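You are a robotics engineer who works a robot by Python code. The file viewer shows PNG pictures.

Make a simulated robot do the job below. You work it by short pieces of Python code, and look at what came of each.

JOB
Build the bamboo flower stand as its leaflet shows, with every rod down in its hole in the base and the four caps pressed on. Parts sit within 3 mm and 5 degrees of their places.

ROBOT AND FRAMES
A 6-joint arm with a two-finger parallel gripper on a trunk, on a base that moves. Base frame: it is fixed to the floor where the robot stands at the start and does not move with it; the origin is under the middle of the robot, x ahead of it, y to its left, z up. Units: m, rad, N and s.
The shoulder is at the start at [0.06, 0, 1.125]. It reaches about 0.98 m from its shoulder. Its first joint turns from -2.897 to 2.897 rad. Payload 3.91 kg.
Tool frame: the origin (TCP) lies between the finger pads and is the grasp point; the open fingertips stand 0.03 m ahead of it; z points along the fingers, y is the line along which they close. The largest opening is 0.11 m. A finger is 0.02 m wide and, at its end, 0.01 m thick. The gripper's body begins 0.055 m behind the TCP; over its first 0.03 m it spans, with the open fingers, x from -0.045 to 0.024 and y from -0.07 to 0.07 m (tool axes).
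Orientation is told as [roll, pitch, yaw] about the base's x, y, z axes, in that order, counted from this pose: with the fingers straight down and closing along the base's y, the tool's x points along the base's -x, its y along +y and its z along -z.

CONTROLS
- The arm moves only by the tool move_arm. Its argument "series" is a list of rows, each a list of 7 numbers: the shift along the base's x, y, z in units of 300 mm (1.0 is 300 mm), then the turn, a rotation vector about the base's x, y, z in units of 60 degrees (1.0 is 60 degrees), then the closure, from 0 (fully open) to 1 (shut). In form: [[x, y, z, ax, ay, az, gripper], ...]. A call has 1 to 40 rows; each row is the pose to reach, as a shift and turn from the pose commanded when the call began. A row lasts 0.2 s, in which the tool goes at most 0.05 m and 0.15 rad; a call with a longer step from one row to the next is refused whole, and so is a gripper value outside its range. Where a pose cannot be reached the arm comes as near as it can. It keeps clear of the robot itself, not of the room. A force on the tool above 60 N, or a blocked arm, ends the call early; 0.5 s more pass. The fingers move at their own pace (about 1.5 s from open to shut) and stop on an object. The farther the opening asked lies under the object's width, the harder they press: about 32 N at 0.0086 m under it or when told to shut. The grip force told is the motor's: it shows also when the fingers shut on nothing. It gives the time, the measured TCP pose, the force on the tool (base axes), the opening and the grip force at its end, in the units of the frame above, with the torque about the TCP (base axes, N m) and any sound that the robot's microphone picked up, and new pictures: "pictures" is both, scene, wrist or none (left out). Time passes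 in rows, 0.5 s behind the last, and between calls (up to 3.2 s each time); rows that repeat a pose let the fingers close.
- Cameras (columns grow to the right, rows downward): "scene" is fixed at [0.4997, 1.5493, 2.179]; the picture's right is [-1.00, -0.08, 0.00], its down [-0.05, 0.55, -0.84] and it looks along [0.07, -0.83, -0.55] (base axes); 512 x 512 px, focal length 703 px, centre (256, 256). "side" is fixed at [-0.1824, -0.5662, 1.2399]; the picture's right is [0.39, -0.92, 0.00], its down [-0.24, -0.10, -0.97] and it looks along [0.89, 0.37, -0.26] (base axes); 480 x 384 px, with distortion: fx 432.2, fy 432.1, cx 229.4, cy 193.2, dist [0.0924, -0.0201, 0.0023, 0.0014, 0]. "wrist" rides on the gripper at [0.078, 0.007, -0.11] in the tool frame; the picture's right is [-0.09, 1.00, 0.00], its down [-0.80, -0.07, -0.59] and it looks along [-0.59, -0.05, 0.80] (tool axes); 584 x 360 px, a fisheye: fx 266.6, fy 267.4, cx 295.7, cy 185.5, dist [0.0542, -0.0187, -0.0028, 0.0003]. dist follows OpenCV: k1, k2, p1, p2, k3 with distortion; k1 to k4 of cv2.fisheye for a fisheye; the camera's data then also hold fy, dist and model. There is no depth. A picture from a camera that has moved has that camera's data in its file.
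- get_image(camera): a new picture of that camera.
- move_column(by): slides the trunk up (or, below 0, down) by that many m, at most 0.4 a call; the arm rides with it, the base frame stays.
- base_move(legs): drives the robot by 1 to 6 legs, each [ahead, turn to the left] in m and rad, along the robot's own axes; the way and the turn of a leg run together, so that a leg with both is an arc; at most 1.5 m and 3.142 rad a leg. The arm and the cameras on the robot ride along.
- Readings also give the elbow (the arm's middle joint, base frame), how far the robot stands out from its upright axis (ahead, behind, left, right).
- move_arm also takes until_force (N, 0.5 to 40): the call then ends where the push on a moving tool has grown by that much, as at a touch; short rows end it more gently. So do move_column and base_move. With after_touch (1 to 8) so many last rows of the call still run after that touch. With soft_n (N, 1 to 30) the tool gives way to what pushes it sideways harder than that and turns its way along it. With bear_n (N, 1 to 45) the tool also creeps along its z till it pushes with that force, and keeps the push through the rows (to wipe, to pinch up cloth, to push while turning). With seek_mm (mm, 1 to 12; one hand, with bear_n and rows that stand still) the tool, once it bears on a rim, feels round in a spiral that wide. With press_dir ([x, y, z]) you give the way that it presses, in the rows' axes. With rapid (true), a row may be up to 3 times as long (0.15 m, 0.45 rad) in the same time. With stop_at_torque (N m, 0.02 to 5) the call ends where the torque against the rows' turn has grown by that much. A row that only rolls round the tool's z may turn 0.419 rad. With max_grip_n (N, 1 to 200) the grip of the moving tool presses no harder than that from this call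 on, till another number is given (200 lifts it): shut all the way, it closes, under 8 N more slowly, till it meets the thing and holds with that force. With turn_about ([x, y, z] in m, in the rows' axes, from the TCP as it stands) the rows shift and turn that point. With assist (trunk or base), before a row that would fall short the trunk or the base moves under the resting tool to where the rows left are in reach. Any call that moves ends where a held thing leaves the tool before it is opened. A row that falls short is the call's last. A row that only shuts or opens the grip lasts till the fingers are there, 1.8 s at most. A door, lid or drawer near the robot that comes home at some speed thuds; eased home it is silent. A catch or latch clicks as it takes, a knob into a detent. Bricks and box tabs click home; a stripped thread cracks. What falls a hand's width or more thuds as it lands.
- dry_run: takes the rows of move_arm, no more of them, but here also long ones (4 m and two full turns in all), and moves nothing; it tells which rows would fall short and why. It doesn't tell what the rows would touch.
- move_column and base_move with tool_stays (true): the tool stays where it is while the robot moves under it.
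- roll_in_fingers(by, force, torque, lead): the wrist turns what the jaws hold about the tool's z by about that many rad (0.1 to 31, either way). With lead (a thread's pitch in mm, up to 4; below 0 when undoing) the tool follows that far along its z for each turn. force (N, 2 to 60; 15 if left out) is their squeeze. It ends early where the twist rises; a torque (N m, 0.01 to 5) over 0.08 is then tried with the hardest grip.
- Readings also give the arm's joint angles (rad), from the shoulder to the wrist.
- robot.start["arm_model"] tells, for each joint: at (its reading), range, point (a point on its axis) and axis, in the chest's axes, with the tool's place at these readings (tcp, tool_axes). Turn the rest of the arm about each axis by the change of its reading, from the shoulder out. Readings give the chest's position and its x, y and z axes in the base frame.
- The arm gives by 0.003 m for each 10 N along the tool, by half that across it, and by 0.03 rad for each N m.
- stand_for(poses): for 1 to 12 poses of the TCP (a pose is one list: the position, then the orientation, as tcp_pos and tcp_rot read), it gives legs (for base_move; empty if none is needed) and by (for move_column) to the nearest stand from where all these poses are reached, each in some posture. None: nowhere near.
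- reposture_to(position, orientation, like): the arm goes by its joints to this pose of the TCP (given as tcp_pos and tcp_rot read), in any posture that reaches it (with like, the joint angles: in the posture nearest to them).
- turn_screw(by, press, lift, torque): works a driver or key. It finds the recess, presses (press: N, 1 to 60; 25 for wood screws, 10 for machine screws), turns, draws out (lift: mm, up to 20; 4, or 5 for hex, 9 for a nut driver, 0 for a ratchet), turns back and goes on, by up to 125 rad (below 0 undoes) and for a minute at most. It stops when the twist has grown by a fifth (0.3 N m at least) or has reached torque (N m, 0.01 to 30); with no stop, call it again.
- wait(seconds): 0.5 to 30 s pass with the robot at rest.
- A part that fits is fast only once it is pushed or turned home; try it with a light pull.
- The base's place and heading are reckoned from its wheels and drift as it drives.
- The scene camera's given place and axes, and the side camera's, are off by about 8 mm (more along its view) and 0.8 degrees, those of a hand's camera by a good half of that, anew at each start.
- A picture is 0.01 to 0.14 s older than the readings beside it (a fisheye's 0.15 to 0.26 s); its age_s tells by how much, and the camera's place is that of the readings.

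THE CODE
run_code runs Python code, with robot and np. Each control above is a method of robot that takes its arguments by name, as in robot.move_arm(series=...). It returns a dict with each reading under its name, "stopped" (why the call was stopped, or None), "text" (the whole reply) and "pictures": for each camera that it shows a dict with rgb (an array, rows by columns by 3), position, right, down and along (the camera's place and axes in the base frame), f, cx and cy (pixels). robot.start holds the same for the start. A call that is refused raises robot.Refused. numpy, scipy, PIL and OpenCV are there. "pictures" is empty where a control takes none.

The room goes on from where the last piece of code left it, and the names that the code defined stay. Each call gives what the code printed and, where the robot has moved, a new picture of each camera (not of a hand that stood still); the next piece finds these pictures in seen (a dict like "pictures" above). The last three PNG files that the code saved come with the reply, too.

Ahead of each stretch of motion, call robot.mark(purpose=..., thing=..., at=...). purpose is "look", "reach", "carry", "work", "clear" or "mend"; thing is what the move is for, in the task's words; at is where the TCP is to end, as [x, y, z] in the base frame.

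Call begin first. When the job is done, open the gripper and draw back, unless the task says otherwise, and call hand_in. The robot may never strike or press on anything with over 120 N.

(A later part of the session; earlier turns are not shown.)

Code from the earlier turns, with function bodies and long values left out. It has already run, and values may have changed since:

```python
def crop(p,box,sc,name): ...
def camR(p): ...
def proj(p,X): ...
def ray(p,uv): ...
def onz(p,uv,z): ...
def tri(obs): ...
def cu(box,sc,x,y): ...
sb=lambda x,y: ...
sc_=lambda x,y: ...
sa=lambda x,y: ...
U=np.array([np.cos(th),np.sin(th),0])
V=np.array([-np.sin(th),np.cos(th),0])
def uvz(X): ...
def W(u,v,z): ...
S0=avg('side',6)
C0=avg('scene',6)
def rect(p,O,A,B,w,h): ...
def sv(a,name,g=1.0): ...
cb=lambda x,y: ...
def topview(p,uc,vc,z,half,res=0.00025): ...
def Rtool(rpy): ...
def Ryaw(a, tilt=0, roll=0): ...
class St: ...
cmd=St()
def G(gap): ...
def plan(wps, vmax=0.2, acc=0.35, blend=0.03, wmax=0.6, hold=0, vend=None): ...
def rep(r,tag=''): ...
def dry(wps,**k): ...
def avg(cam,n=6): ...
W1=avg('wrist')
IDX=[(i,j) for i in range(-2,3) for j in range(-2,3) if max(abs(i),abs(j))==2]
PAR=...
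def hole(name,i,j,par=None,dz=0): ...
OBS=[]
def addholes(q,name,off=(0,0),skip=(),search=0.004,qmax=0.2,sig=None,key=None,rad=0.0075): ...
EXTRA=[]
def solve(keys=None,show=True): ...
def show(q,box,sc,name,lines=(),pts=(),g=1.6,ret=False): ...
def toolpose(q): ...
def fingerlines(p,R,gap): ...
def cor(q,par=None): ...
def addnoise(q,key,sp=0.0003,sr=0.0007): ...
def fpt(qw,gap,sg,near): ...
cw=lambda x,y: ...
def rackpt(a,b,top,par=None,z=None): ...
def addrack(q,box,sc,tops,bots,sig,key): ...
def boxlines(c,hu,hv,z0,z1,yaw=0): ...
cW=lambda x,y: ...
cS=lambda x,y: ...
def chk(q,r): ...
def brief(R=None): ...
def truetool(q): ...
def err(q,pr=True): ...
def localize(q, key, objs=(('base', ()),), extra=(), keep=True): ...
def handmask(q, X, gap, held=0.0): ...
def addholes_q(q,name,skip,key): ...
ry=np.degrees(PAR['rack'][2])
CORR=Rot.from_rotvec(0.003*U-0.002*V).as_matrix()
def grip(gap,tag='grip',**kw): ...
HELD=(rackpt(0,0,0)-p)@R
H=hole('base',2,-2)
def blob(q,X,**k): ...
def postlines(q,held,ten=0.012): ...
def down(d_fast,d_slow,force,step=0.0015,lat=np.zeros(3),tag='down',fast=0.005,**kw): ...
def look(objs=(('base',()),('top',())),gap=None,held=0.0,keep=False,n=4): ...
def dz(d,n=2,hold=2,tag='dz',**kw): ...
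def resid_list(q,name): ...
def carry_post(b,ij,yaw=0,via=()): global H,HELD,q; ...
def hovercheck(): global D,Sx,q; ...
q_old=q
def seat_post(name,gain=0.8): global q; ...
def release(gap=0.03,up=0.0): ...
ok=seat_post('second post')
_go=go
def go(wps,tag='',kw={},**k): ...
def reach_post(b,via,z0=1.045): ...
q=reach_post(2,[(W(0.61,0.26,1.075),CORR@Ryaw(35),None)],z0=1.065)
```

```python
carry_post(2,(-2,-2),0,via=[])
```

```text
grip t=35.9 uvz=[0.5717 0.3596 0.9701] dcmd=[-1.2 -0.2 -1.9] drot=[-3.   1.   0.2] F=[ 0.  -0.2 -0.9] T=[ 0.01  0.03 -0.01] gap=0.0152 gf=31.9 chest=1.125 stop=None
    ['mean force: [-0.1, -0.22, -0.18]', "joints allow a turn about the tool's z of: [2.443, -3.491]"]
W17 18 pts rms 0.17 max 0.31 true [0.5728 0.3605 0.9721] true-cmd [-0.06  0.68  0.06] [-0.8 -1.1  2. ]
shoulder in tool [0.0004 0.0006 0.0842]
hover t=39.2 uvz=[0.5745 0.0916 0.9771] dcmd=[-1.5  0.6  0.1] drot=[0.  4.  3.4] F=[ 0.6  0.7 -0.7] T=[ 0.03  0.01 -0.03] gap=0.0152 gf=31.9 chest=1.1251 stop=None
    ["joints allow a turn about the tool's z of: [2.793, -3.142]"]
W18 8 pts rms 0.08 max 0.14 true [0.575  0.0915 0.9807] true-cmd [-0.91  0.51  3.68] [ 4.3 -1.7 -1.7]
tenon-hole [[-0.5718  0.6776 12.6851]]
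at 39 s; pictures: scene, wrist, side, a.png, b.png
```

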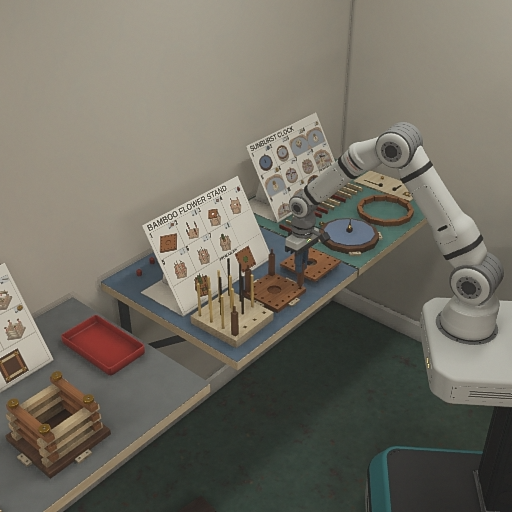

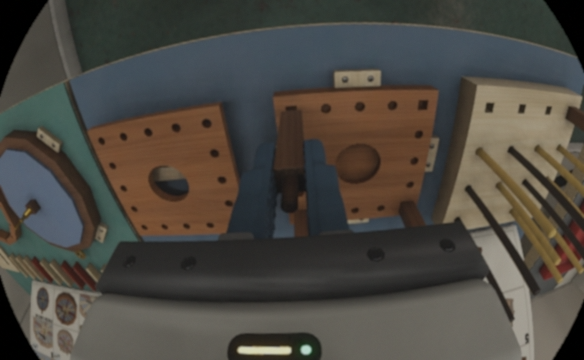

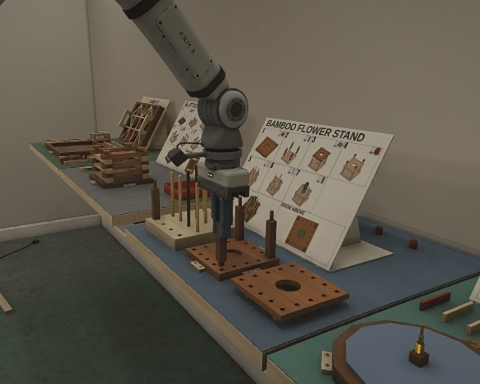

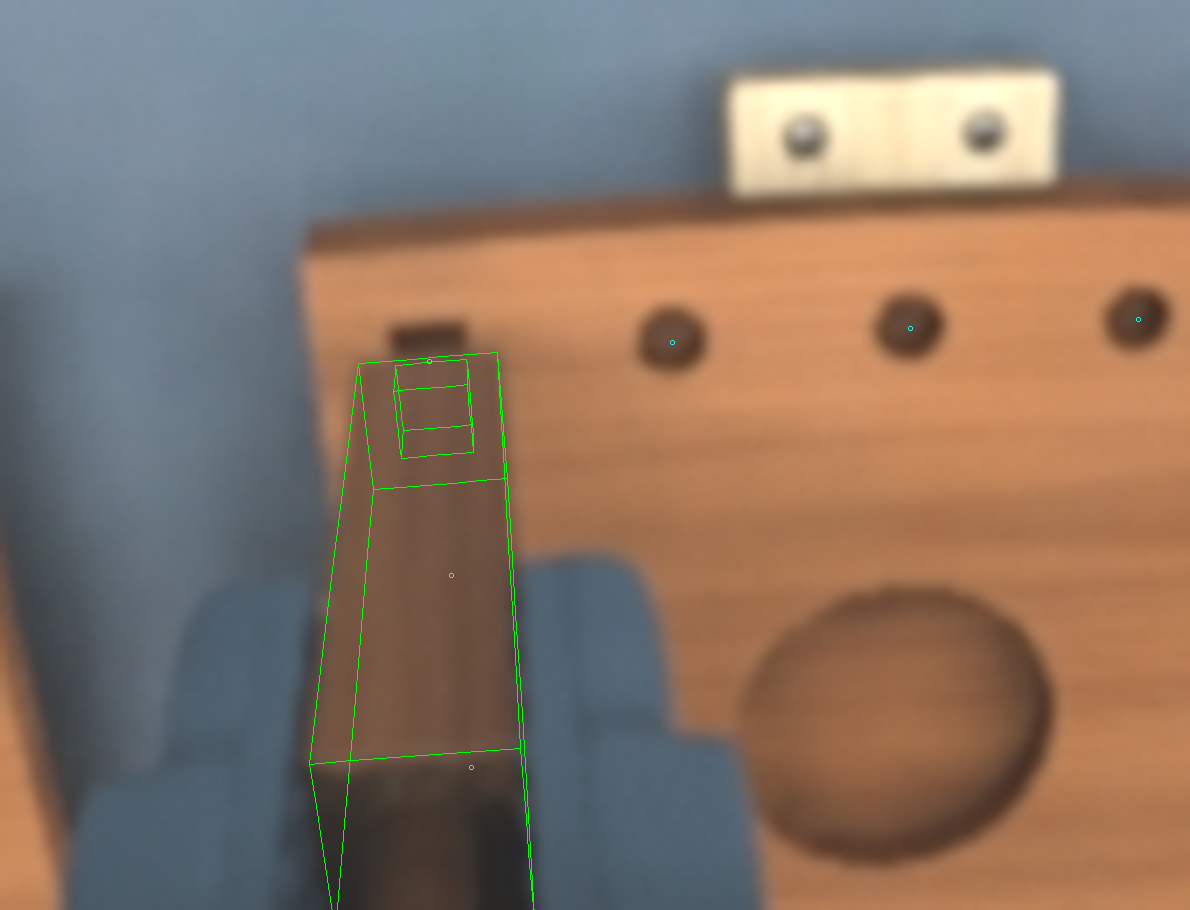

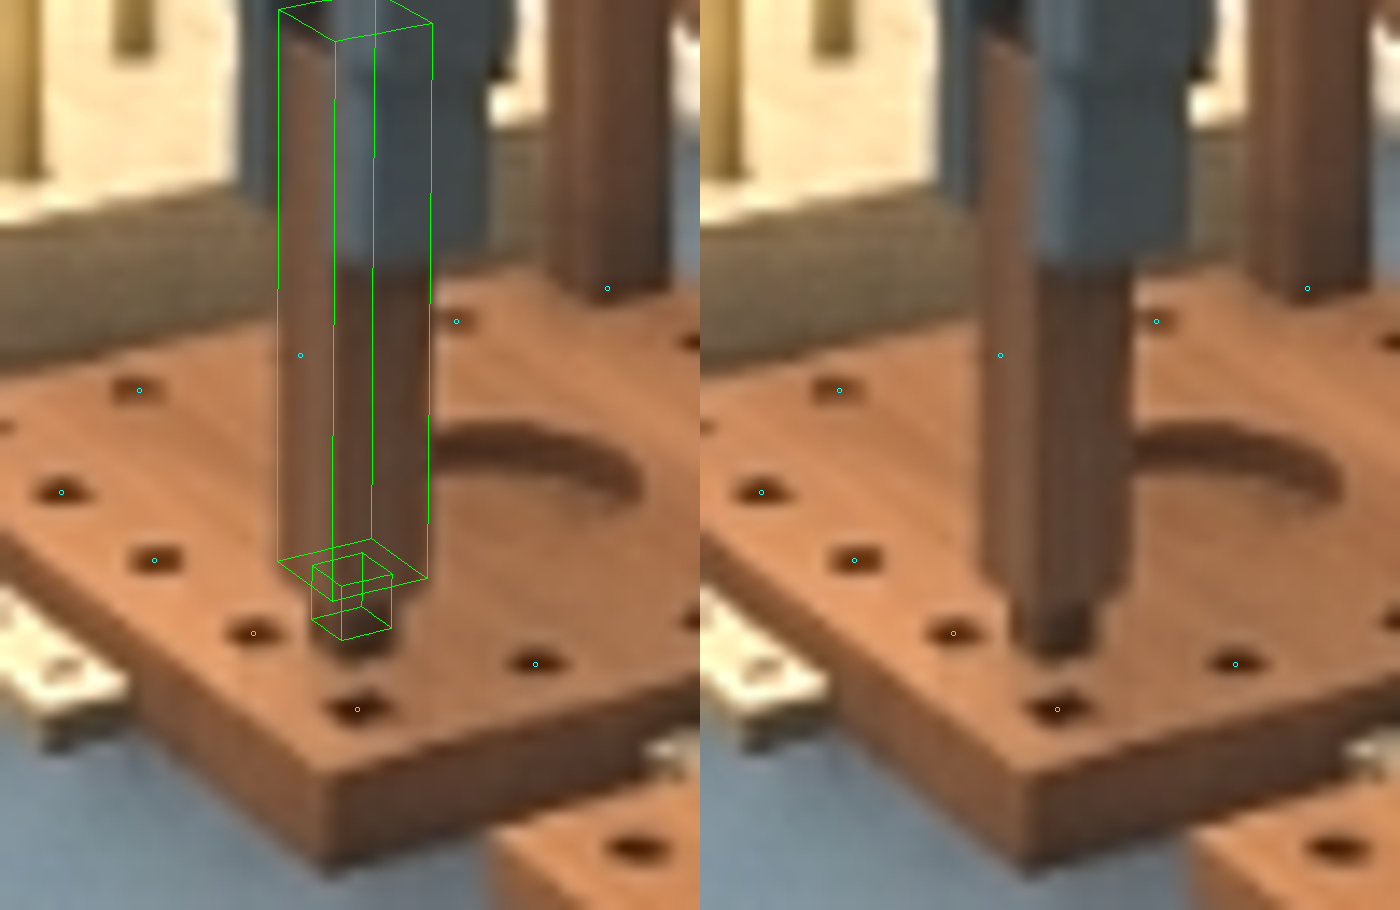

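```python
q_old=q
print(q_old['position'],q_old['age_s'])
q2=look(objs=(('base',()),),gap=0.012,held=0.1,n=4);print(q2['position'],q2['age_s'],np.abs(q2['rgb']-q_old['rgb']).mean())
q3=look(objs=(('top',()),),gap=0.012,held=0.1,n=4)
q4=look(gap=0.012,held=0.1,n=4)
print(resid_list(q4,'base'));print(resid_list(q4,'top'))
```

```text
[ 0.4635 -0.2057  1.0878] 0.24
W19 8 pts rms 0.08 max 0.14 true [0.575  0.0915 0.9807] true-cmd [-0.93  0.49  3.7 ] [ 4.3 -1.7 -1.8]
[ 0.4635 -0.2057  1.0878] 0.24 1.7297791941484864
W20 10 pts rms 0.05 max 0.09 true [0.5759 0.0918 0.9814] true-cmd [-0.06  0.72  4.35] [1.  0.5 2.3]
W21 18 pts rms 0.19 max 0.75 true [0.5757 0.0918 0.9813] true-cmd [-0.22  0.78  4.24] [0.3 0.2 2.9]
[((-2, -1), [-0.15, 0.75]), ((-2, 0), [-0.05, 0.42]), ((-2, 1), [-0.03, 0.26]), ((-2, 2), [-0.05, 0.07]), ((-1, 2), [-0.01, -0.0]), ((0, 2), [0.04, -0.15]), ((1, 2), [0.31, -0.21]), ((2, 1), [0.43, -0.06])]
[((-2, -2), [0.01, 0.0]), ((-2, -1), [0.03, -0.01]), ((-2, 0), [0.01, -0.06]), ((-2, 1), [0.04, -0.06]), ((-2, 2), [-0.01, -0.16]), ((-1, -2), [-0.01, -0.05]), ((-1, 2), [-0.08, -0.09]), ((0, -2), [0.02, 0.05]), ((0, 2), [-0.08, -0.17]), ((1, -2), [-0.0, 0.11])]
at 39 s; pictures: none, as the robot has not moved
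```

```python
r=robot.wait(seconds=0.5);rep(r,'wait')
hovercheck();print(q['position'],q['age_s'])
```

```text
wait t=39.7 uvz=[0.5747 0.0918 0.9772] dcmd=[-1.2  0.8  0.2] drot=[2.  4.  3.4] F=[-0.4  0.7 -0.2] T=[-0.01 -0.04  0.02] gap=0.0152 gf=32.4 chest=1.125 stop=None
    ['mean force: [0.23, 0.11, -0.39]']
W22 8 pts rms 0.13 max 0.28 true [0.5753 0.0916 0.9768] true-cmd [-0.63  0.52 -0.21] [ 2.1  0.3 -1.9]
tenon-hole [[-0.4757  0.4978  8.7967]]
[ 0.4638 -0.2057  1.0879] 0.215
at 40 s; pictures: scene, wrist, side, a.png, b.png
```

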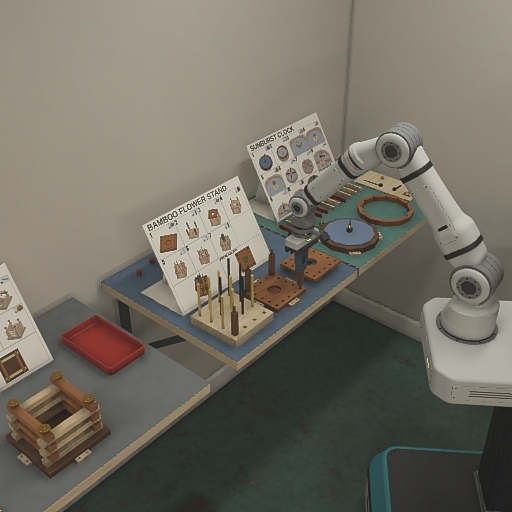

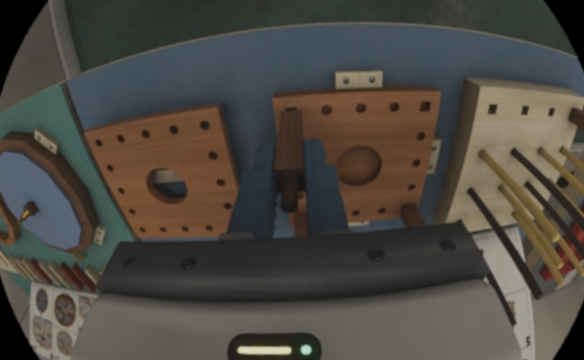

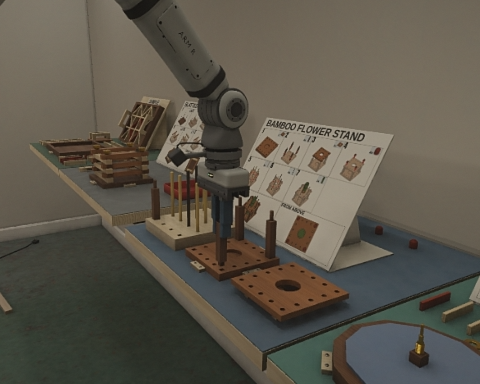

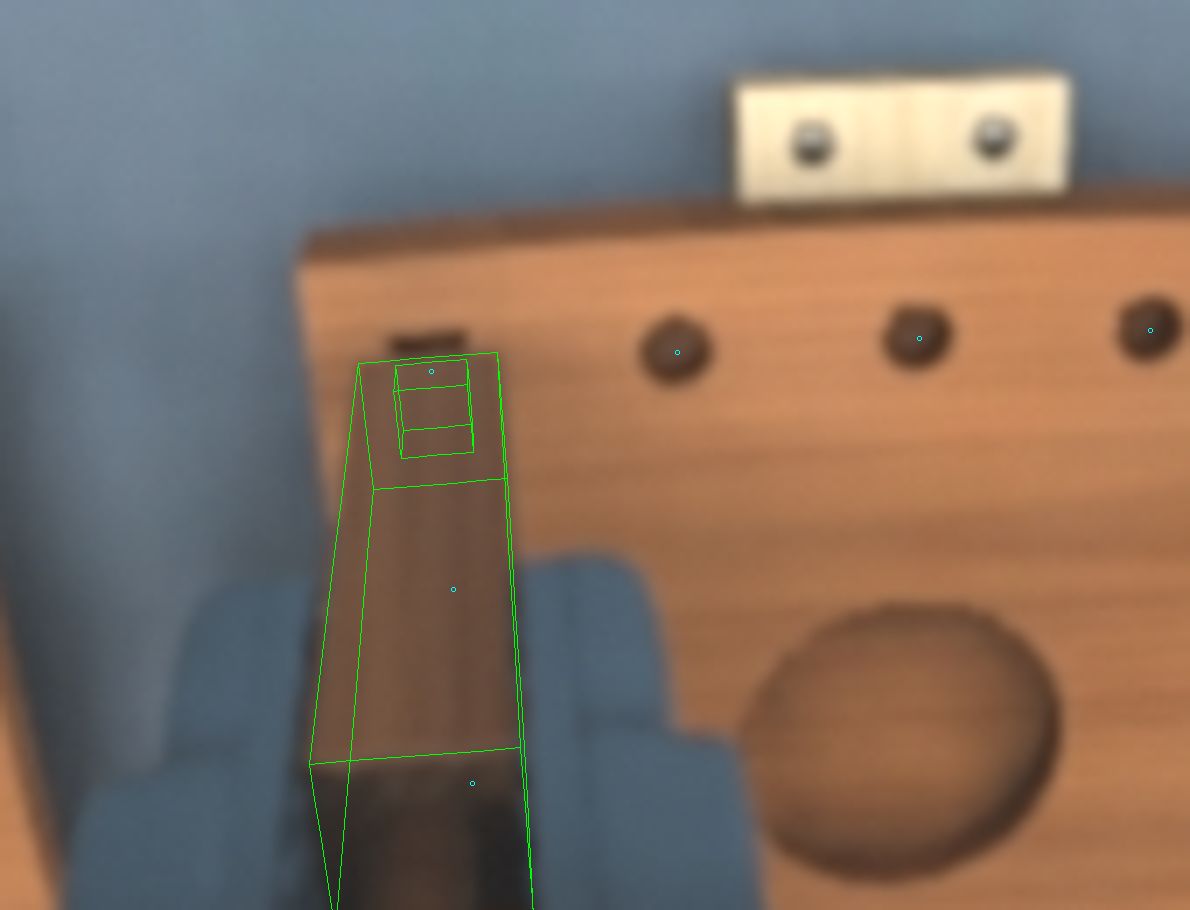

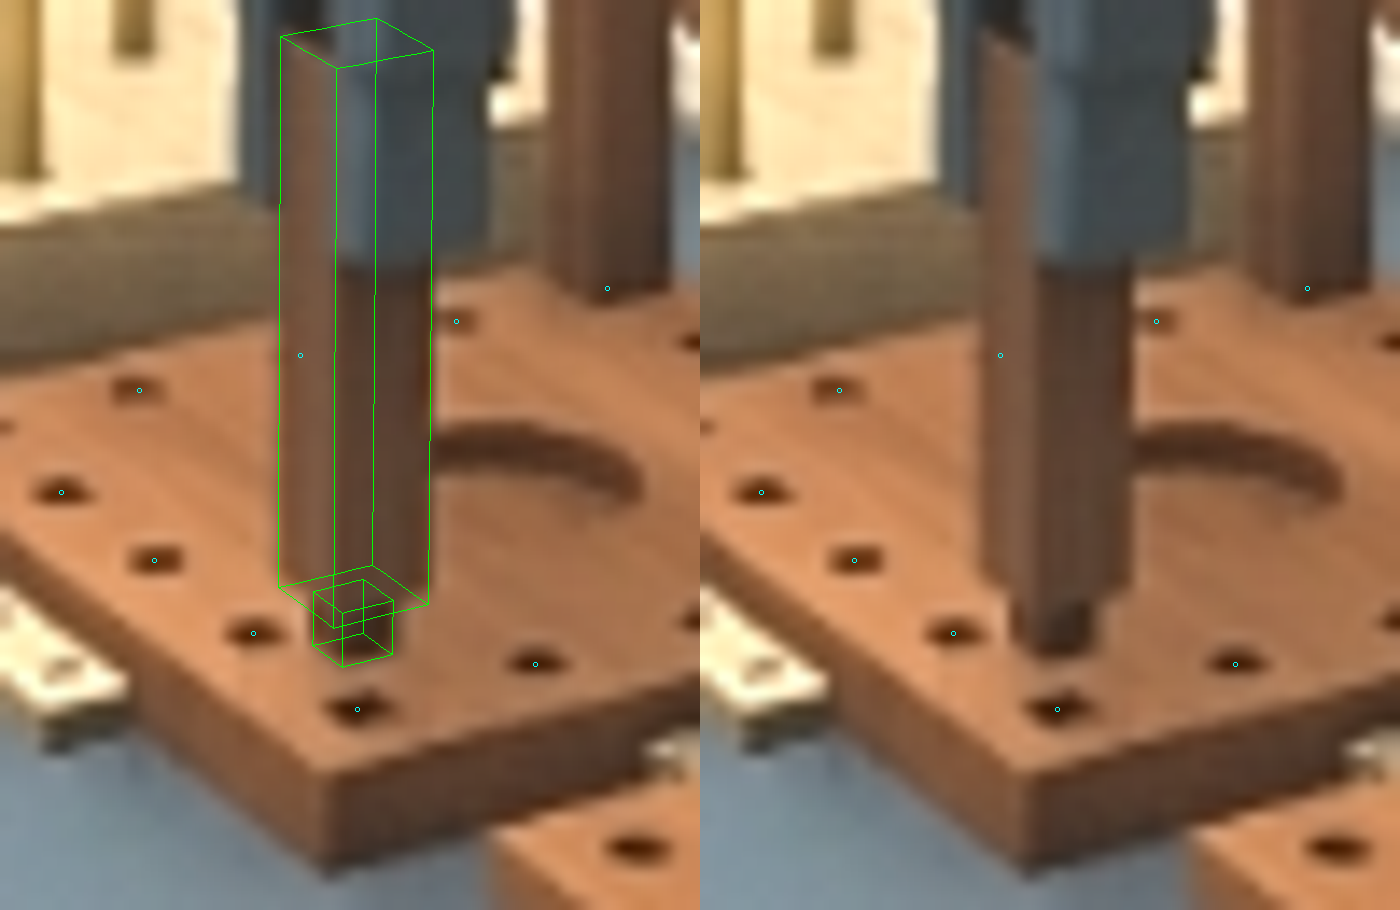

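```python
def go(wps,tag='',kw={},**k):
    k.setdefault('hold',2);return _go(wps,tag,kw,**k)
def seat_post(name,gain=0.9):
    global q
    robot.mark(purpose='work',thing=name,at=list(H+[0,0,0.0845]))
    r=down(max(D[2]-0.003,0.001),0.003+0.008+0.0045,6,lat=-gain*np.r_[D[:2],0],step=0.002)
    q=look(objs=(('base',()),),gap=0.012,held=0.1);p,R=truetool(q);e=p+R@HELD-H;print('shoulder-hole',uvz(e)*1000)
    return e[2]<0.0005
ok=seat_post('third post');print(ok)
if ok:
    robot.mark(purpose='clear',thing='third post',at=list(cmd.p+[0,0,0.08]))
    release()
    q=reach_post(3,[],z0=1.045)
```

```text
down t=42.1 uvz=[0.5763 0.0908 0.9593] dcmd=[-0.1  0.2  3.6] drot=[0.  4.  3.4] F=[-0.5 -0.1  5.8] T=[-0.02  0.08  0.01] gap=0.0152 gf=32.1 chest=1.1251 stop=None
    ["joints allow a turn about the tool's z of: [2.793, -3.142]"]
W23 7 pts rms 0.2 max 0.55 true [0.5767 0.0909 0.9589] true-cmd [0.29 0.31 3.14] [ 2.6  1.8 -0.9]
shoulder-hole [[ 0.7377 -0.1683 -1.152 ]]
True
release t=43.1 uvz=[0.5764 0.0909 0.9591] dcmd=[-0.   0.3  3.4] drot=[0.  4.  3.4] F=[ 0.2 -0.7 -0.4] T=[ 0.01 -0.    0.01] gap=0.0301 gf=0.1 chest=1.125 stop=None
    ['mean force: [-0.11, -0.18, 0.45]', "joints allow a turn about the tool's z of: [2.793, -3.142]"]
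at post3 t=47.6 uvz=[0.5717 0.4053 0.9708] dcmd=[-0.8  1.5 -1.2] drot=[-7.   3.9  2.2] F=[ 0.2 -0.5 -0.9] T=[0.03 0.01 0.01] gap=0.0301 gf=0.1 chest=1.125 stop=None
    ['mean force: [-0.22, -0.17, -0.18]', "joints allow a turn about the tool's z of: [2.269, -3.491]"]
W24 13 pts rms 0.16 max 0.44 true [0.5714 0.4053 0.9729] true-cmd [-1.07  1.54  0.92] [-4.9 -0.4  2.6]
post [[0.5723 0.4053 0.955 ]]
at 48 s; pictures: scene, wrist, side, a.png
```

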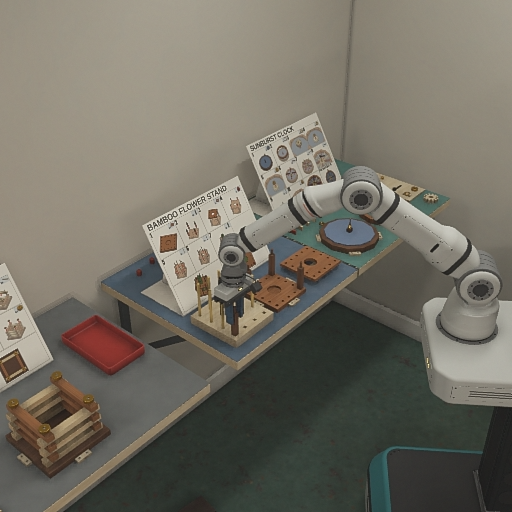

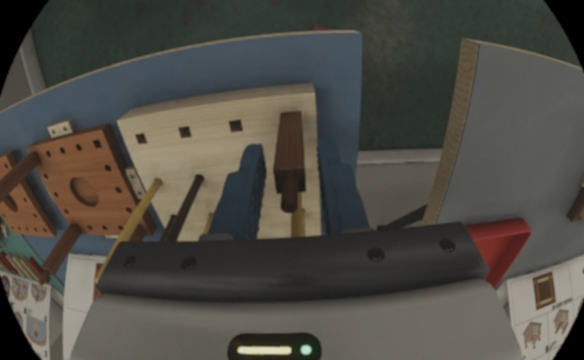

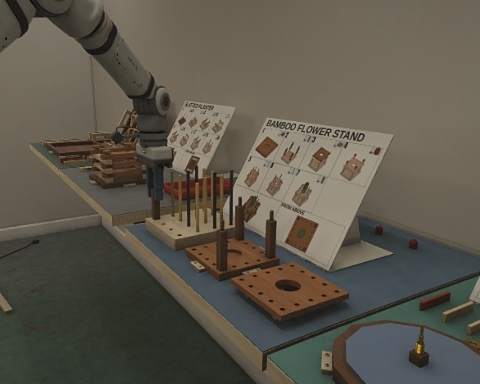

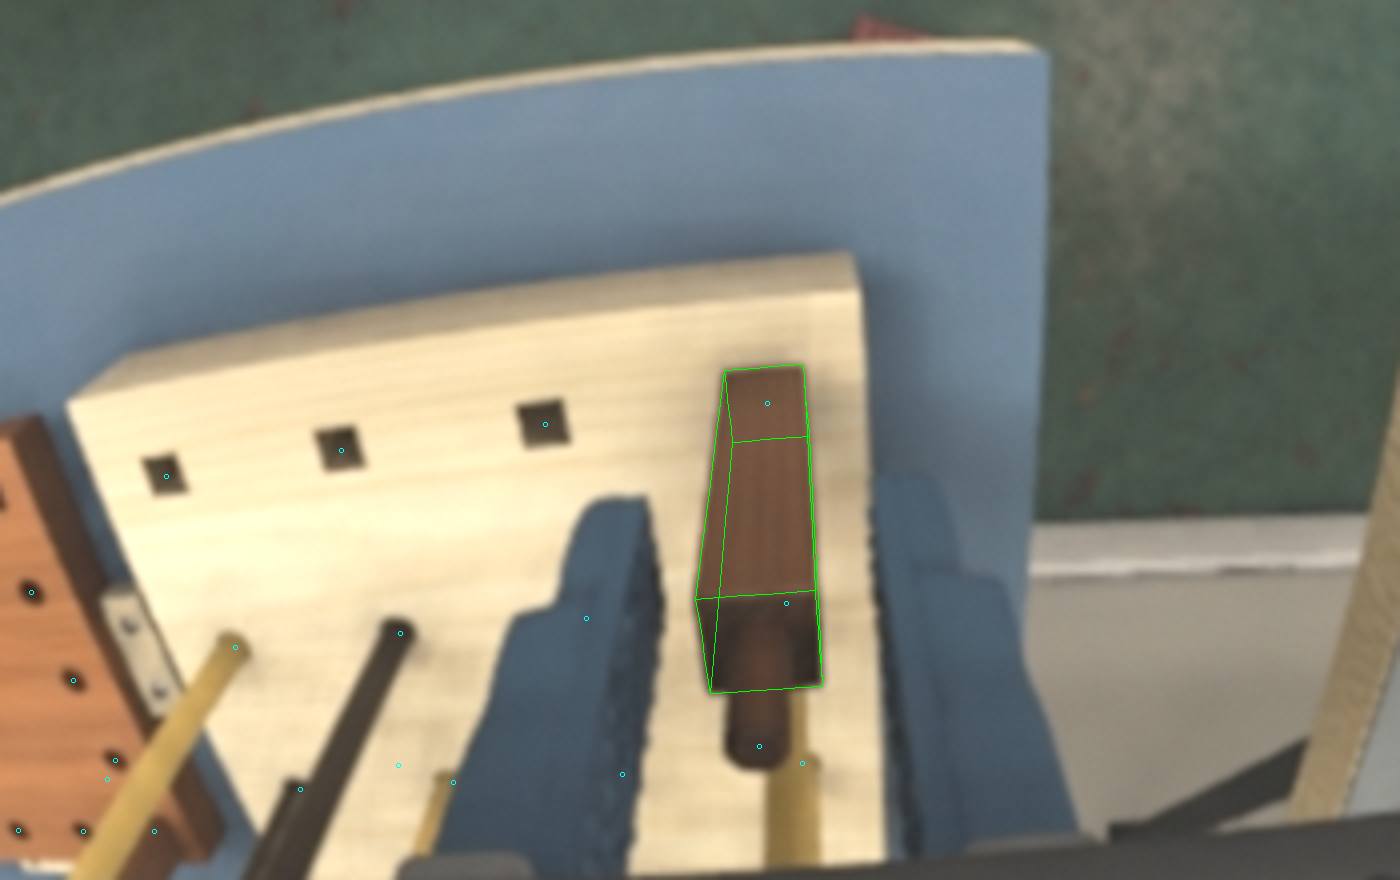

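```python
carry_post(3,(-2,2),0,via=[])
```

```text
grip t=48.4 uvz=[0.5719 0.4053 0.9704] dcmd=[-0.6  1.6 -1.6] drot=[-7.   3.9  2.2] F=[-0.1 -0.7 -0.5] T=[ 0.03 -0.01  0.04] gap=0.0153 gf=32.1 chest=1.125 stop=None
    ['mean force: [-0.27, 0.36, -0.03]', "joints allow a turn about the tool's z of: [2.269, -3.491]"]
W25 13 pts rms 0.17 max 0.45 true [0.5721 0.4053 0.9727] true-cmd [-0.37  1.52  0.65] [-4.7 -0.5  2.4]
shoulder in tool [0.0001 0.0001 0.0848]
hover t=51.6 uvz=[0.5757 0.206  0.978 ] dcmd=[-0.9 -1.   0.4] drot=[-1.   1.   5.4] F=[-1.   0.2  0.4] T=[-0.   -0.01  0.03] gap=0.0152 gf=31.9 chest=1.125 stop=None
    ['mean force: [-0.16, 0.41, -0.52]', "joints allow a turn about the tool's z of: [2.618, -3.316]"]
W26 5 pts rms 0.12 max 0.26 true [0.5755 0.2068 0.9789] true-cmd [-1.02 -0.27  1.25] [-0.3 -0.2  2.7]
tenon-hole [[-0.8169 -0.52   10.2491]]
at 52 s; pictures: scene, wrist, side, a.png, b.png
```

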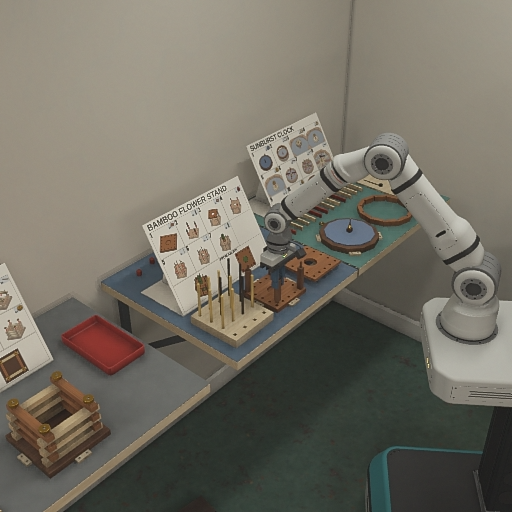

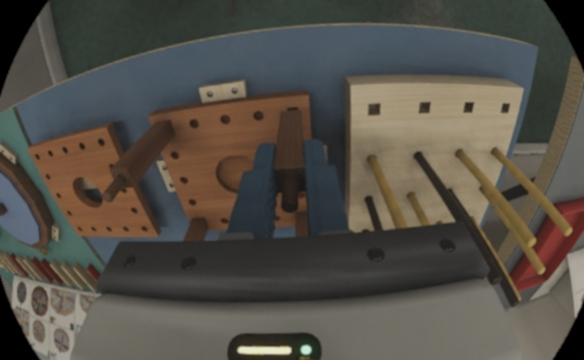

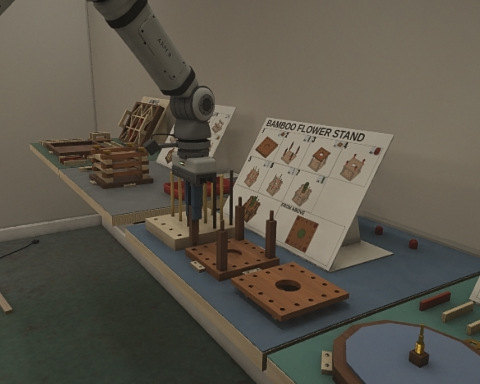

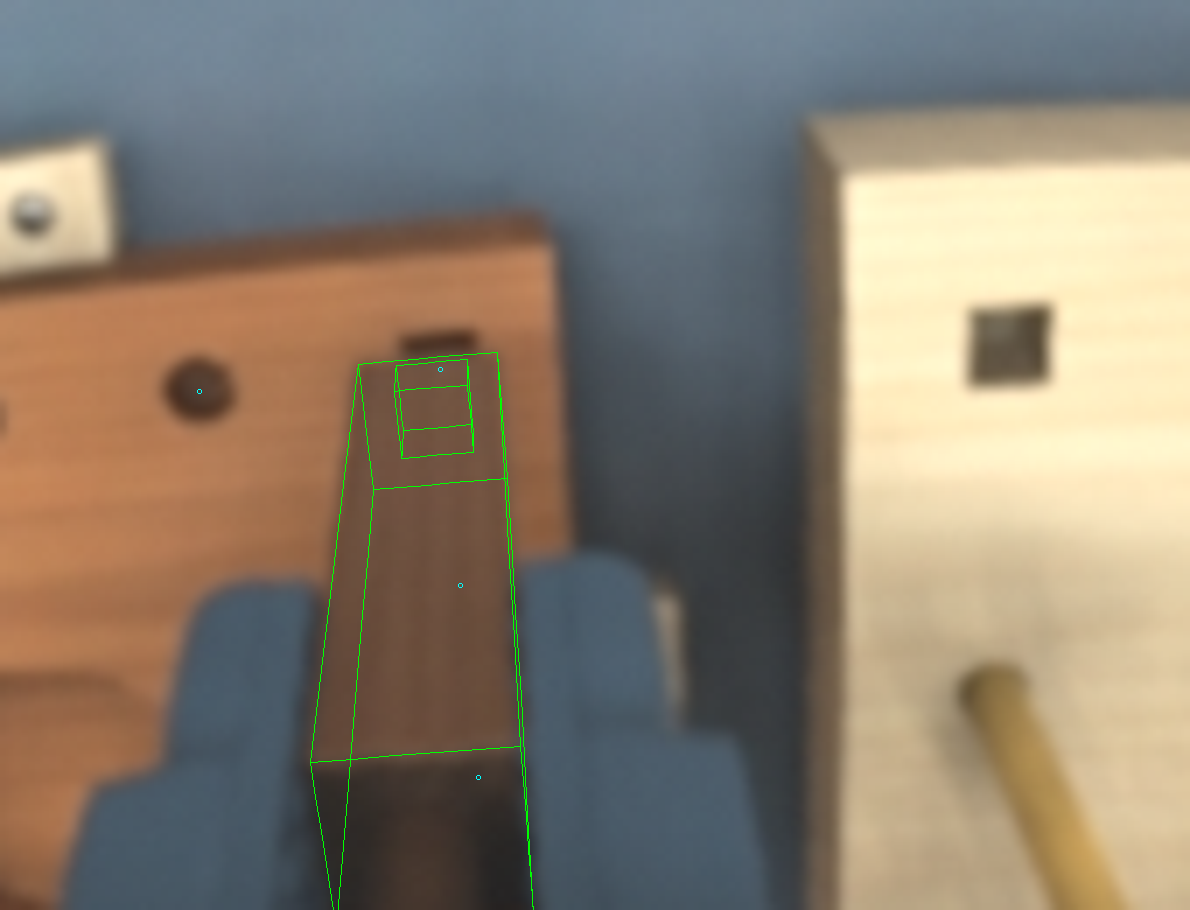

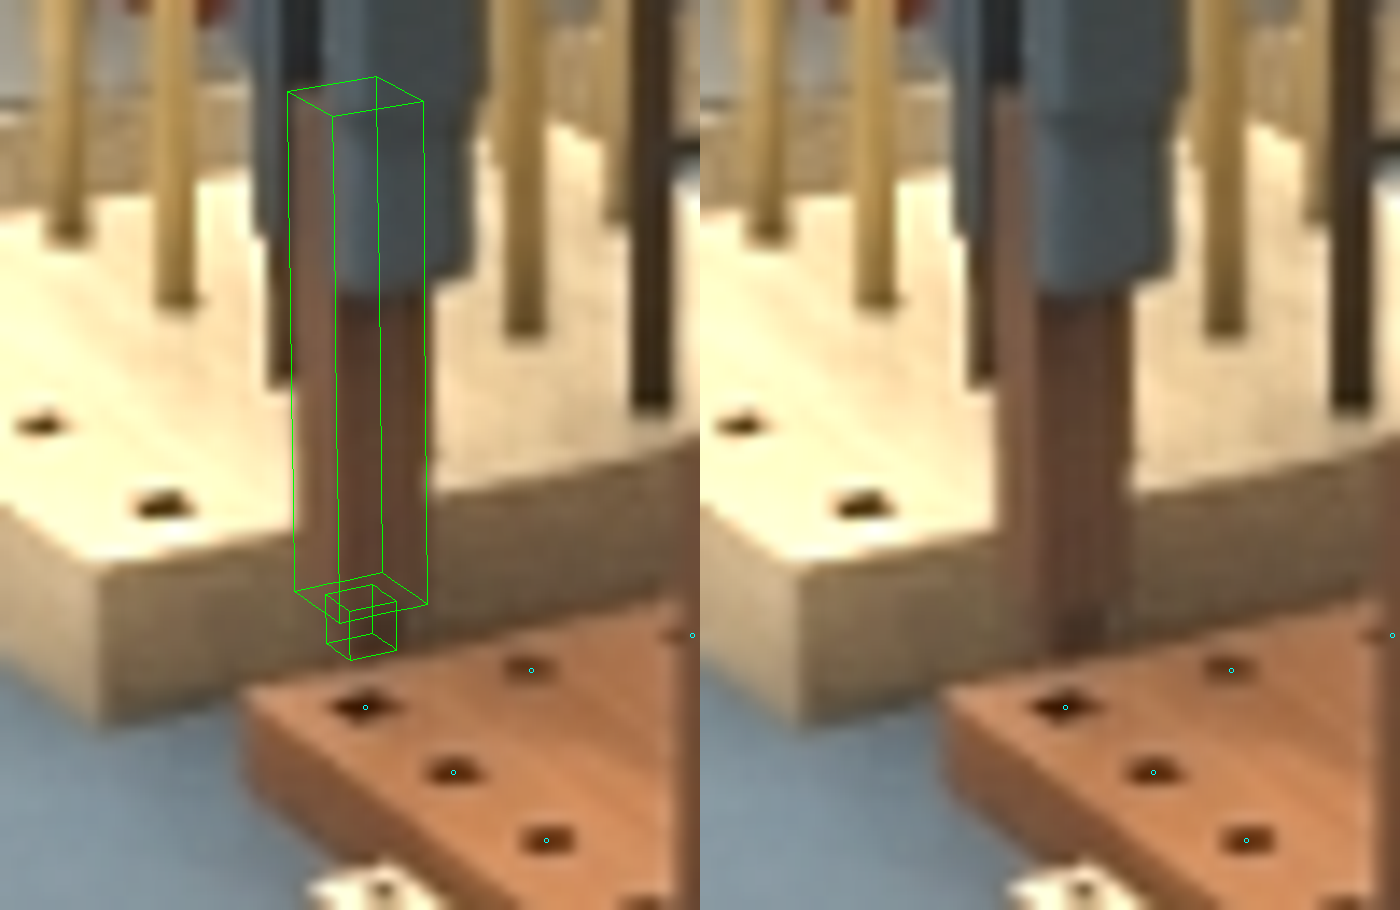

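```python
D=D+0.0005*U
ok=seat_post('fourth post');print(ok)
if ok:
    robot.mark(purpose='clear',thing='fourth post',at=list(cmd.p+[0,0,0.08]))
    release()
s0=cor(S0);c0=cor(C0)
def circ(c,rad,n=32): return [c+rad*(U*np.cos(a)+V*np.sin(a)) for a in np.linspace(0,2*np.pi,n+1)]
ct=hole('top',0,0);cb_=hole('base',0,0)
L=boxlines(ct,0.072,0.072,ct[2]-0.01,ct[2],PAR['top'][3])+[circ(ct,0.022),circ(ct-[0,0,0.01],0.022)]+boxlines(cb_,0.072,0.072,cb_[2]-0.015,cb_[2],PAR['base'][3])+[circ(cb_,0.022),circ(cb_-[0,0,0.008],0.022)]
show(s0,(180,230,360,335),8,'a.png',lines=L,g=2.2)
show(cor(W1),(90,55,350,195),5.5,'b.png',lines=L,g=1.8)
show(s0,(225,255,355,335),11,'c.png',g=3.0)
```

```text
down t=54.4 uvz=[0.5766 0.2077 0.9592] dcmd=[-0.2  0.2  0. ] drot=[-1.   1.   5.4] F=[0.5 0.3 1. ] T=[-0.03 -0.01 -0.01] gap=0.0152 gf=31.7 chest=1.125 stop=stopped in row 10: the force on the tool changed by as much as was asked; the commanded pose now lies on the row's line, as far along as the tool got
    ["joints allow a turn about the tool's z of: [2.618, -3.316]", "stopped in row 10: the force on the tool changed by as much as was asked; the commanded pose now lies on the row's line, as far along as the tool got"]
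W27 5 pts rms 0.13 max 0.2 true [0.5771 0.2074 0.9598] true-cmd [ 0.24 -0.06  0.55] [-0.8  0.2  5.2]
shoulder-hole [[ 0.6713  0.0922 -0.8774]]
True
release t=55.1 uvz=[0.576  0.2066 0.9582] dcmd=[-0.8 -0.9 -1. ] drot=[-3.   1.   5.4] F=[ 0.3 -0.   0.5] T=[-0.04 -0.01 -0.02] gap=0.0301 gf=0.2 chest=1.125 stop=None
    ['mean force: [-0.31, 0.2, 0.45]', "joints allow a turn about the tool's z of: [2.618, -3.316]"]
at 55 s; pictures: scene, wrist, side, a.png, b.png, c.png
```

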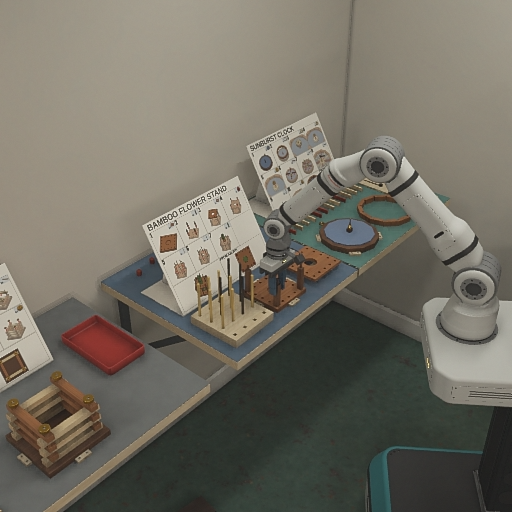

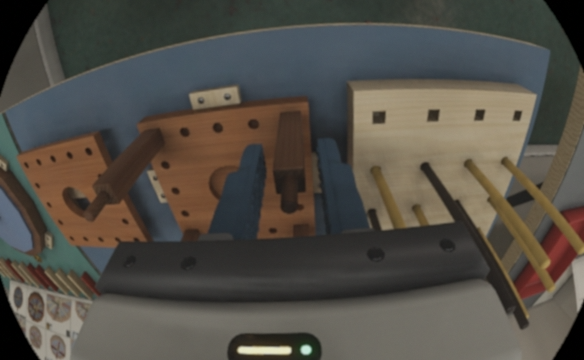

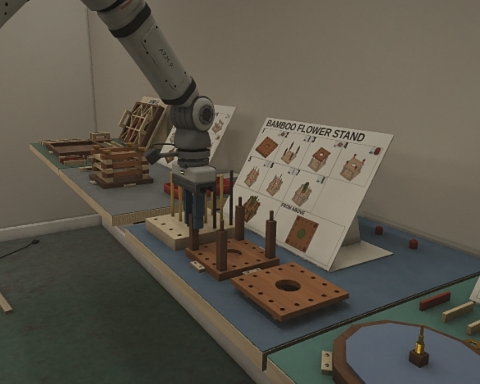

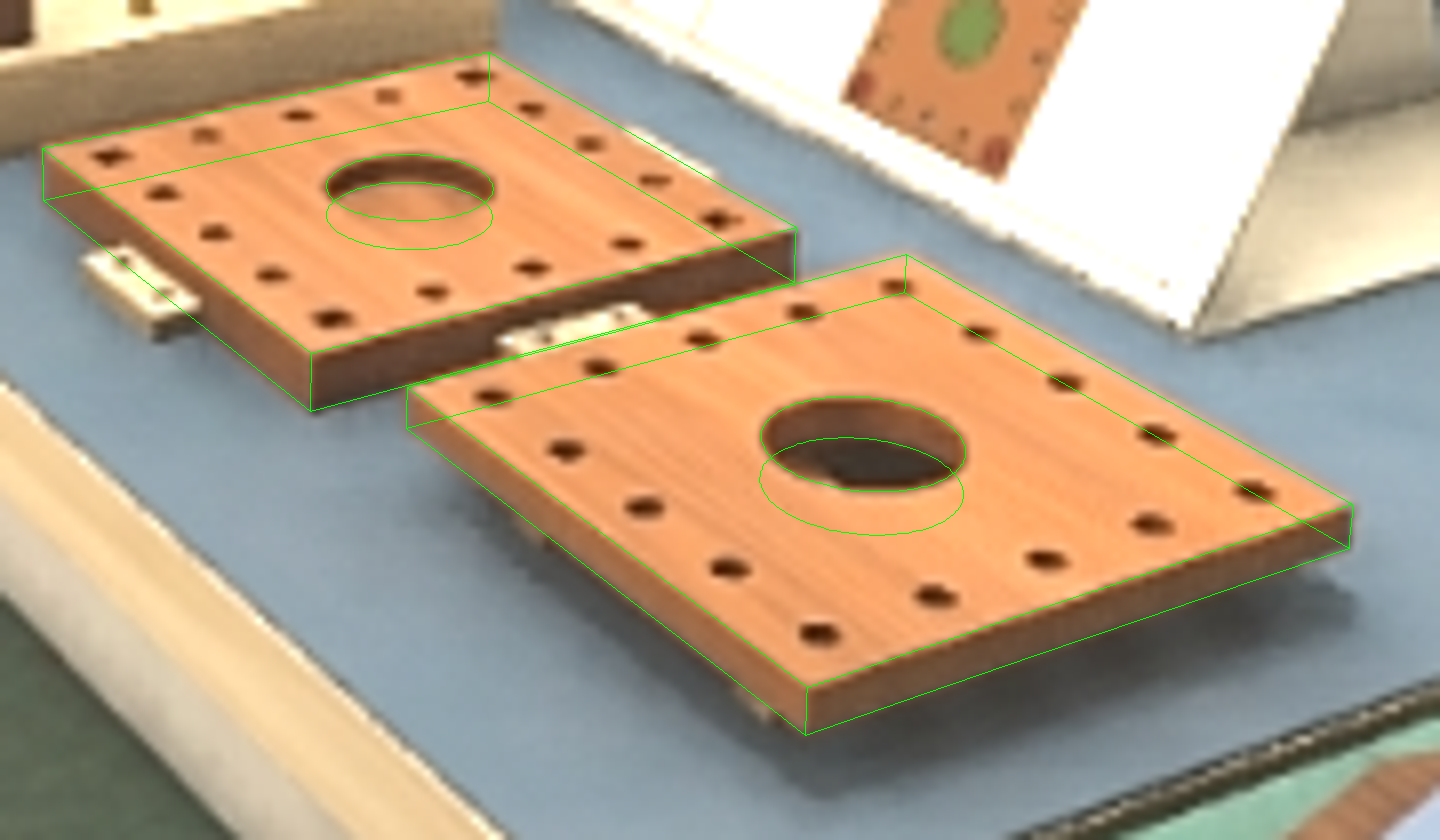

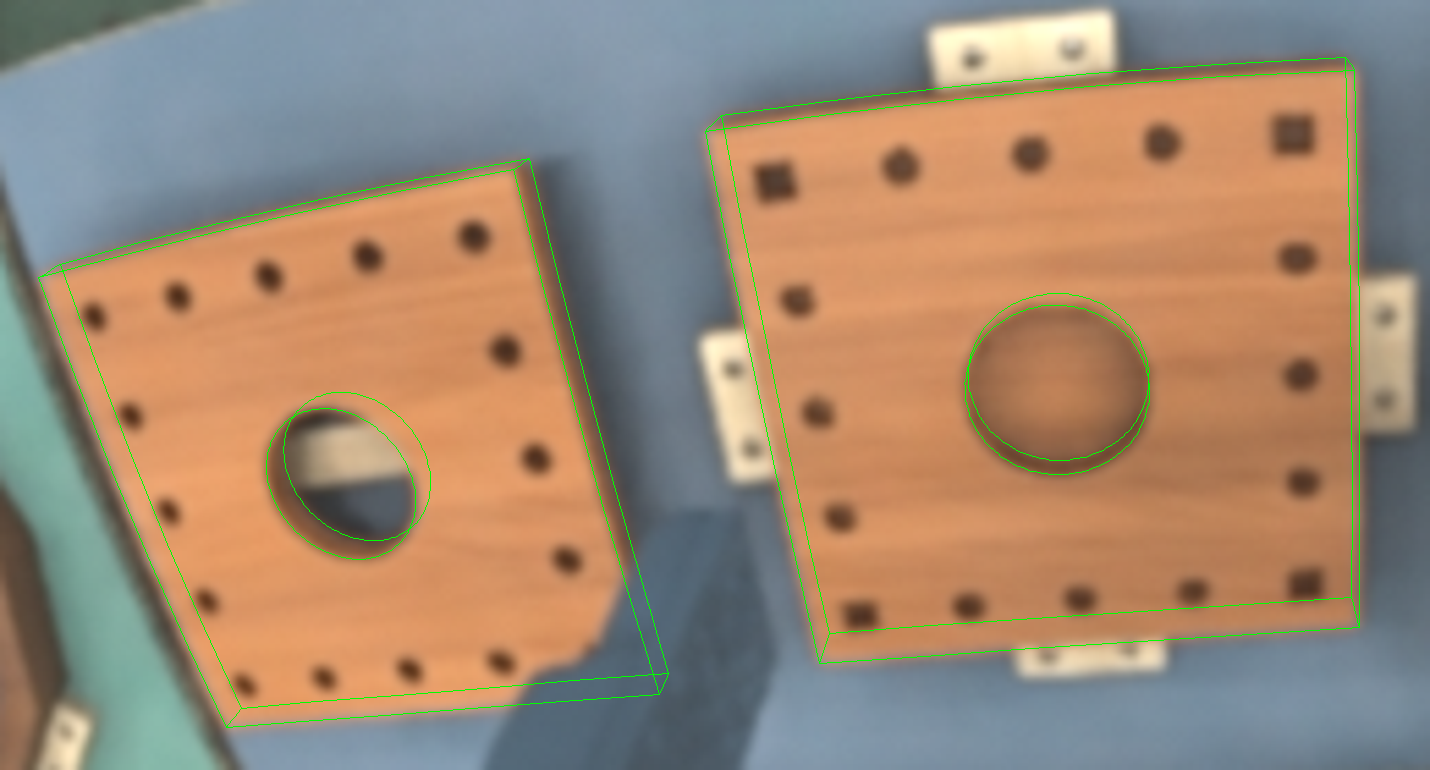

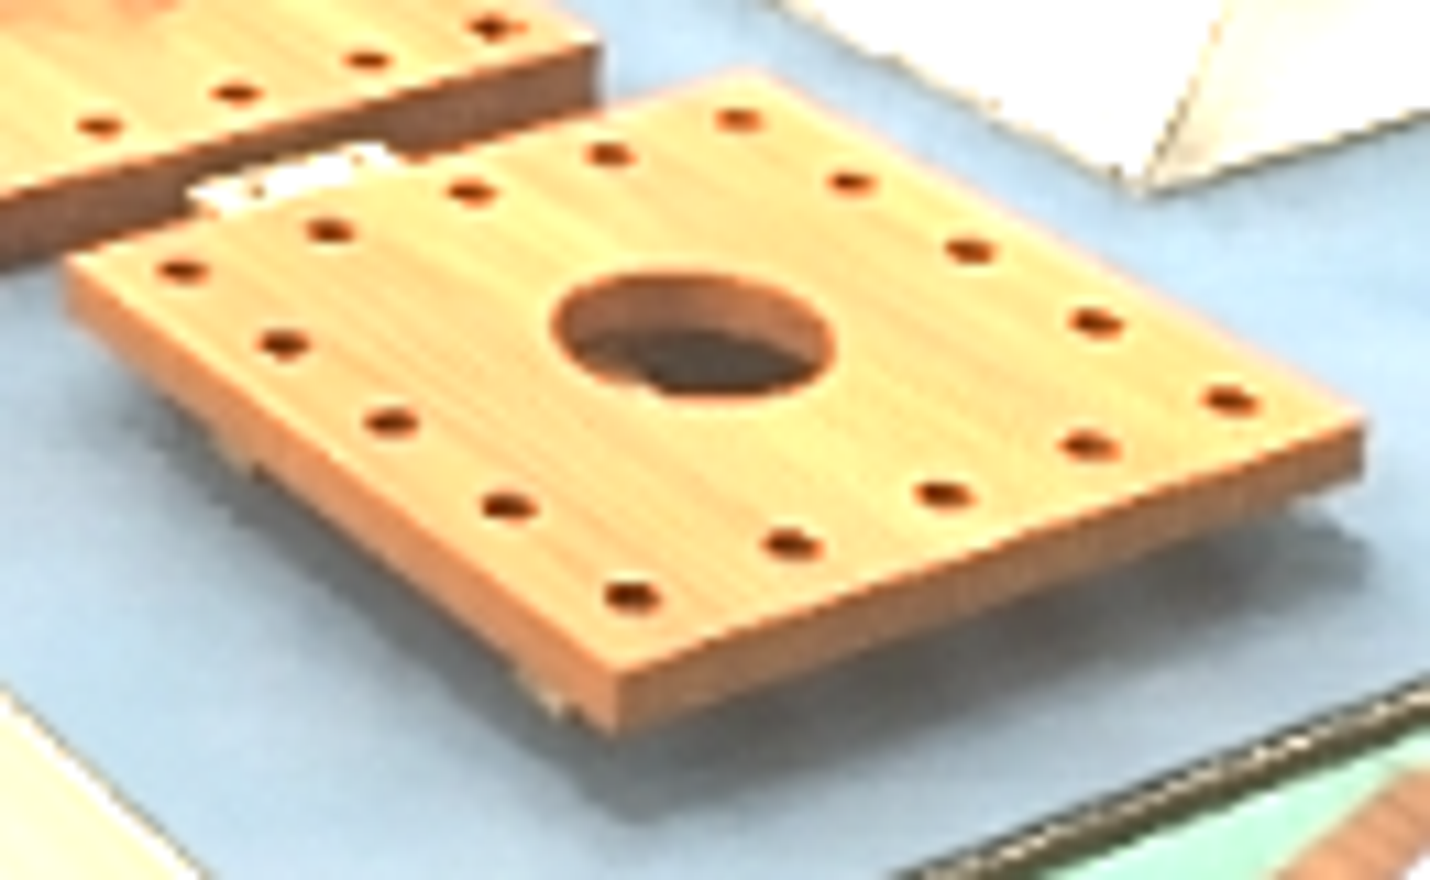

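```python
def rackhole(a,b,par=None):
    par=par or PAR;u,v,y,pu,pv,z0=par['rack'][:6]
    return W(u+a*pu*np.cos(y)-b*pv*np.sin(y),v+a*pu*np.sin(y)+b*pv*np.cos(y),z0)
EMPTY=[(0,0),(0,1),(0,2),(0,3)]
_addq=addholes_q
def addholes_q(q,name,skip,key):
    if name!='rack': return _addq(q,name,skip,key)
    qc=cor(q)
    for (a,b) in EMPTY:
        if (a,b) in skip: continue
        X=rackhole(a,b);px=proj(qc,X)[0]
        if not(25<px[0]<560 and 5<px[1]<235) or handmask(q,X,q.get('gap',0.03),q.get('held',0)): continue
        bb=blob(qc,X,search=0.003,rad=0.009 if a==0 else 0.007)
        if bb is None or bb[1]>0.15 or bb[2]<0.35: continue
        OBS.append(dict(q=q,f=(lambda par,a=a,b=b:rackhole(a,b,par)),px=bb[0],sig=0.15,tag=(key,'rack',a,b)))
CORN=[(2,2),(2,-2),(-2,2),(-2,-2)]
PAR['base2']=PAR['base'].copy()
EXTRA.append(lambda par:np.r_[(par['base2'][2]-par['base'][2])/0.00005,(par['base2'][:2]-par['base'][:2])/0.002])
Wa=look(objs=(('base2',CORN),('top',()),('rack',())),gap=0.03,held=0.09,keep=True,n=6)
robot.mark(purpose='reach',thing='top plate',at=list(hole('top',0,0)+0.0458*V+[0,0,0.022]))
ty=PAR['top'][3];tg=hole('top',0,0)+0.0458*(V*np.cos(ty)-U*np.sin(ty))+[0,0,0.0215]-W(-0.0003,0.0002,0.0005);Rt=CORR@Ryaw(np.degrees(ty))
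r=go([(np.r_[cmd.p[:2],1.04],None,None),(np.r_[tg[:2],1.04],Rt,0.06),(tg+[0,0,0.035],Rt,0.06)],'above plate',vmax=0.2,blend=[0.025,0.05])
Wb=look(objs=(('base2',CORN),('top',()),('rack',())),gap=0.06,keep=True,n=6)
Sb=avg('side',4);Cb=avg('scene',4)
addholes(Sb,'base2',skip=CORN,key='Sb',search=0.002,qmax=0.12);addholes(Cb,'base2',skip=CORN,key='Cb',search=0.002,qmax=0.12)
solve(keys=[k for k in PAR if not(k.startswith('nW') and not any(o['q'].get('nk')==k for o in OBS))],show=False)
for k in ('wrist','side','scene','base','base2','top','rack','fing'): print(k,(PAR[k]*1000).round(2))
err(Wb);print('target',uvz(tg+W(-0.0003,0.0002,0.0005)))
def pegs(name='base2'): return [hole(name,*k,dz=0.0997) for k in CORN]
show(cor(Wb),(150,0,584,250),3.2,'a.png',lines=[circ(hole('top',0,0),0.022)],pts=[hole(n,*k) for n in ('base2','top') for k in IDX]+pegs(),g=1.7)
```

```text
W28 18 pts rms 0.18 max 0.55 true [0.577  0.2084 0.9593] true-cmd [0.13 0.88 0.11] [-1.9  1.1  4.8]
above plate t=58.8 uvz=[0.6317 0.0079 0.9403] dcmd=[-1.3  0.2 -1.2] drot=[ 1.   4.  -1.2] F=[ 0.5 -0.5 -0.9] T=[ 0.02  0.01 -0.01] gap=0.0596 gf=0.1 chest=1.125 stop=None
    ['mean force: [0.33, -0.14, 0.21]', "joints allow a turn about the tool's z of: [2.967, -2.967]"]
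W29 20 pts rms 0.13 max 0.45 true [0.6328 0.0077 0.9406] true-cmd [-0.12 -0.01 -0.9 ] [-0.9  2.6 -0.9]
Sb base2 5
Cb base2 6
wrist [ 2.02 -1.9   2.71 -3.41 -4.98 -1.75]
side [-0.74  2.47  1.82  5.73 -4.83  9.58]
scene [-1.5   0.27 -2.99  0.48  4.56 -2.02]
base [633.77 149.15 875.92  -7.48]
base2 [634.1  149.47 875.92  -8.5 ]
top [632.02 -38.11 885.6   -7.52]
rack [ 573.5   272.92   11.58   46.     44.01  888.04  987.67 1003.   1022.37]
fing [ 1.29 -0.53 -0.22 -0.  ]
true [0.6325 0.0074 0.941 ] true-cmd [-0.45 -0.29 -0.5 ] [ 1.2  2.5 -1.9]
target [[0.6326 0.0079 0.907 ]]
at 59 s; pictures: scene, wrist, side, a.png
```

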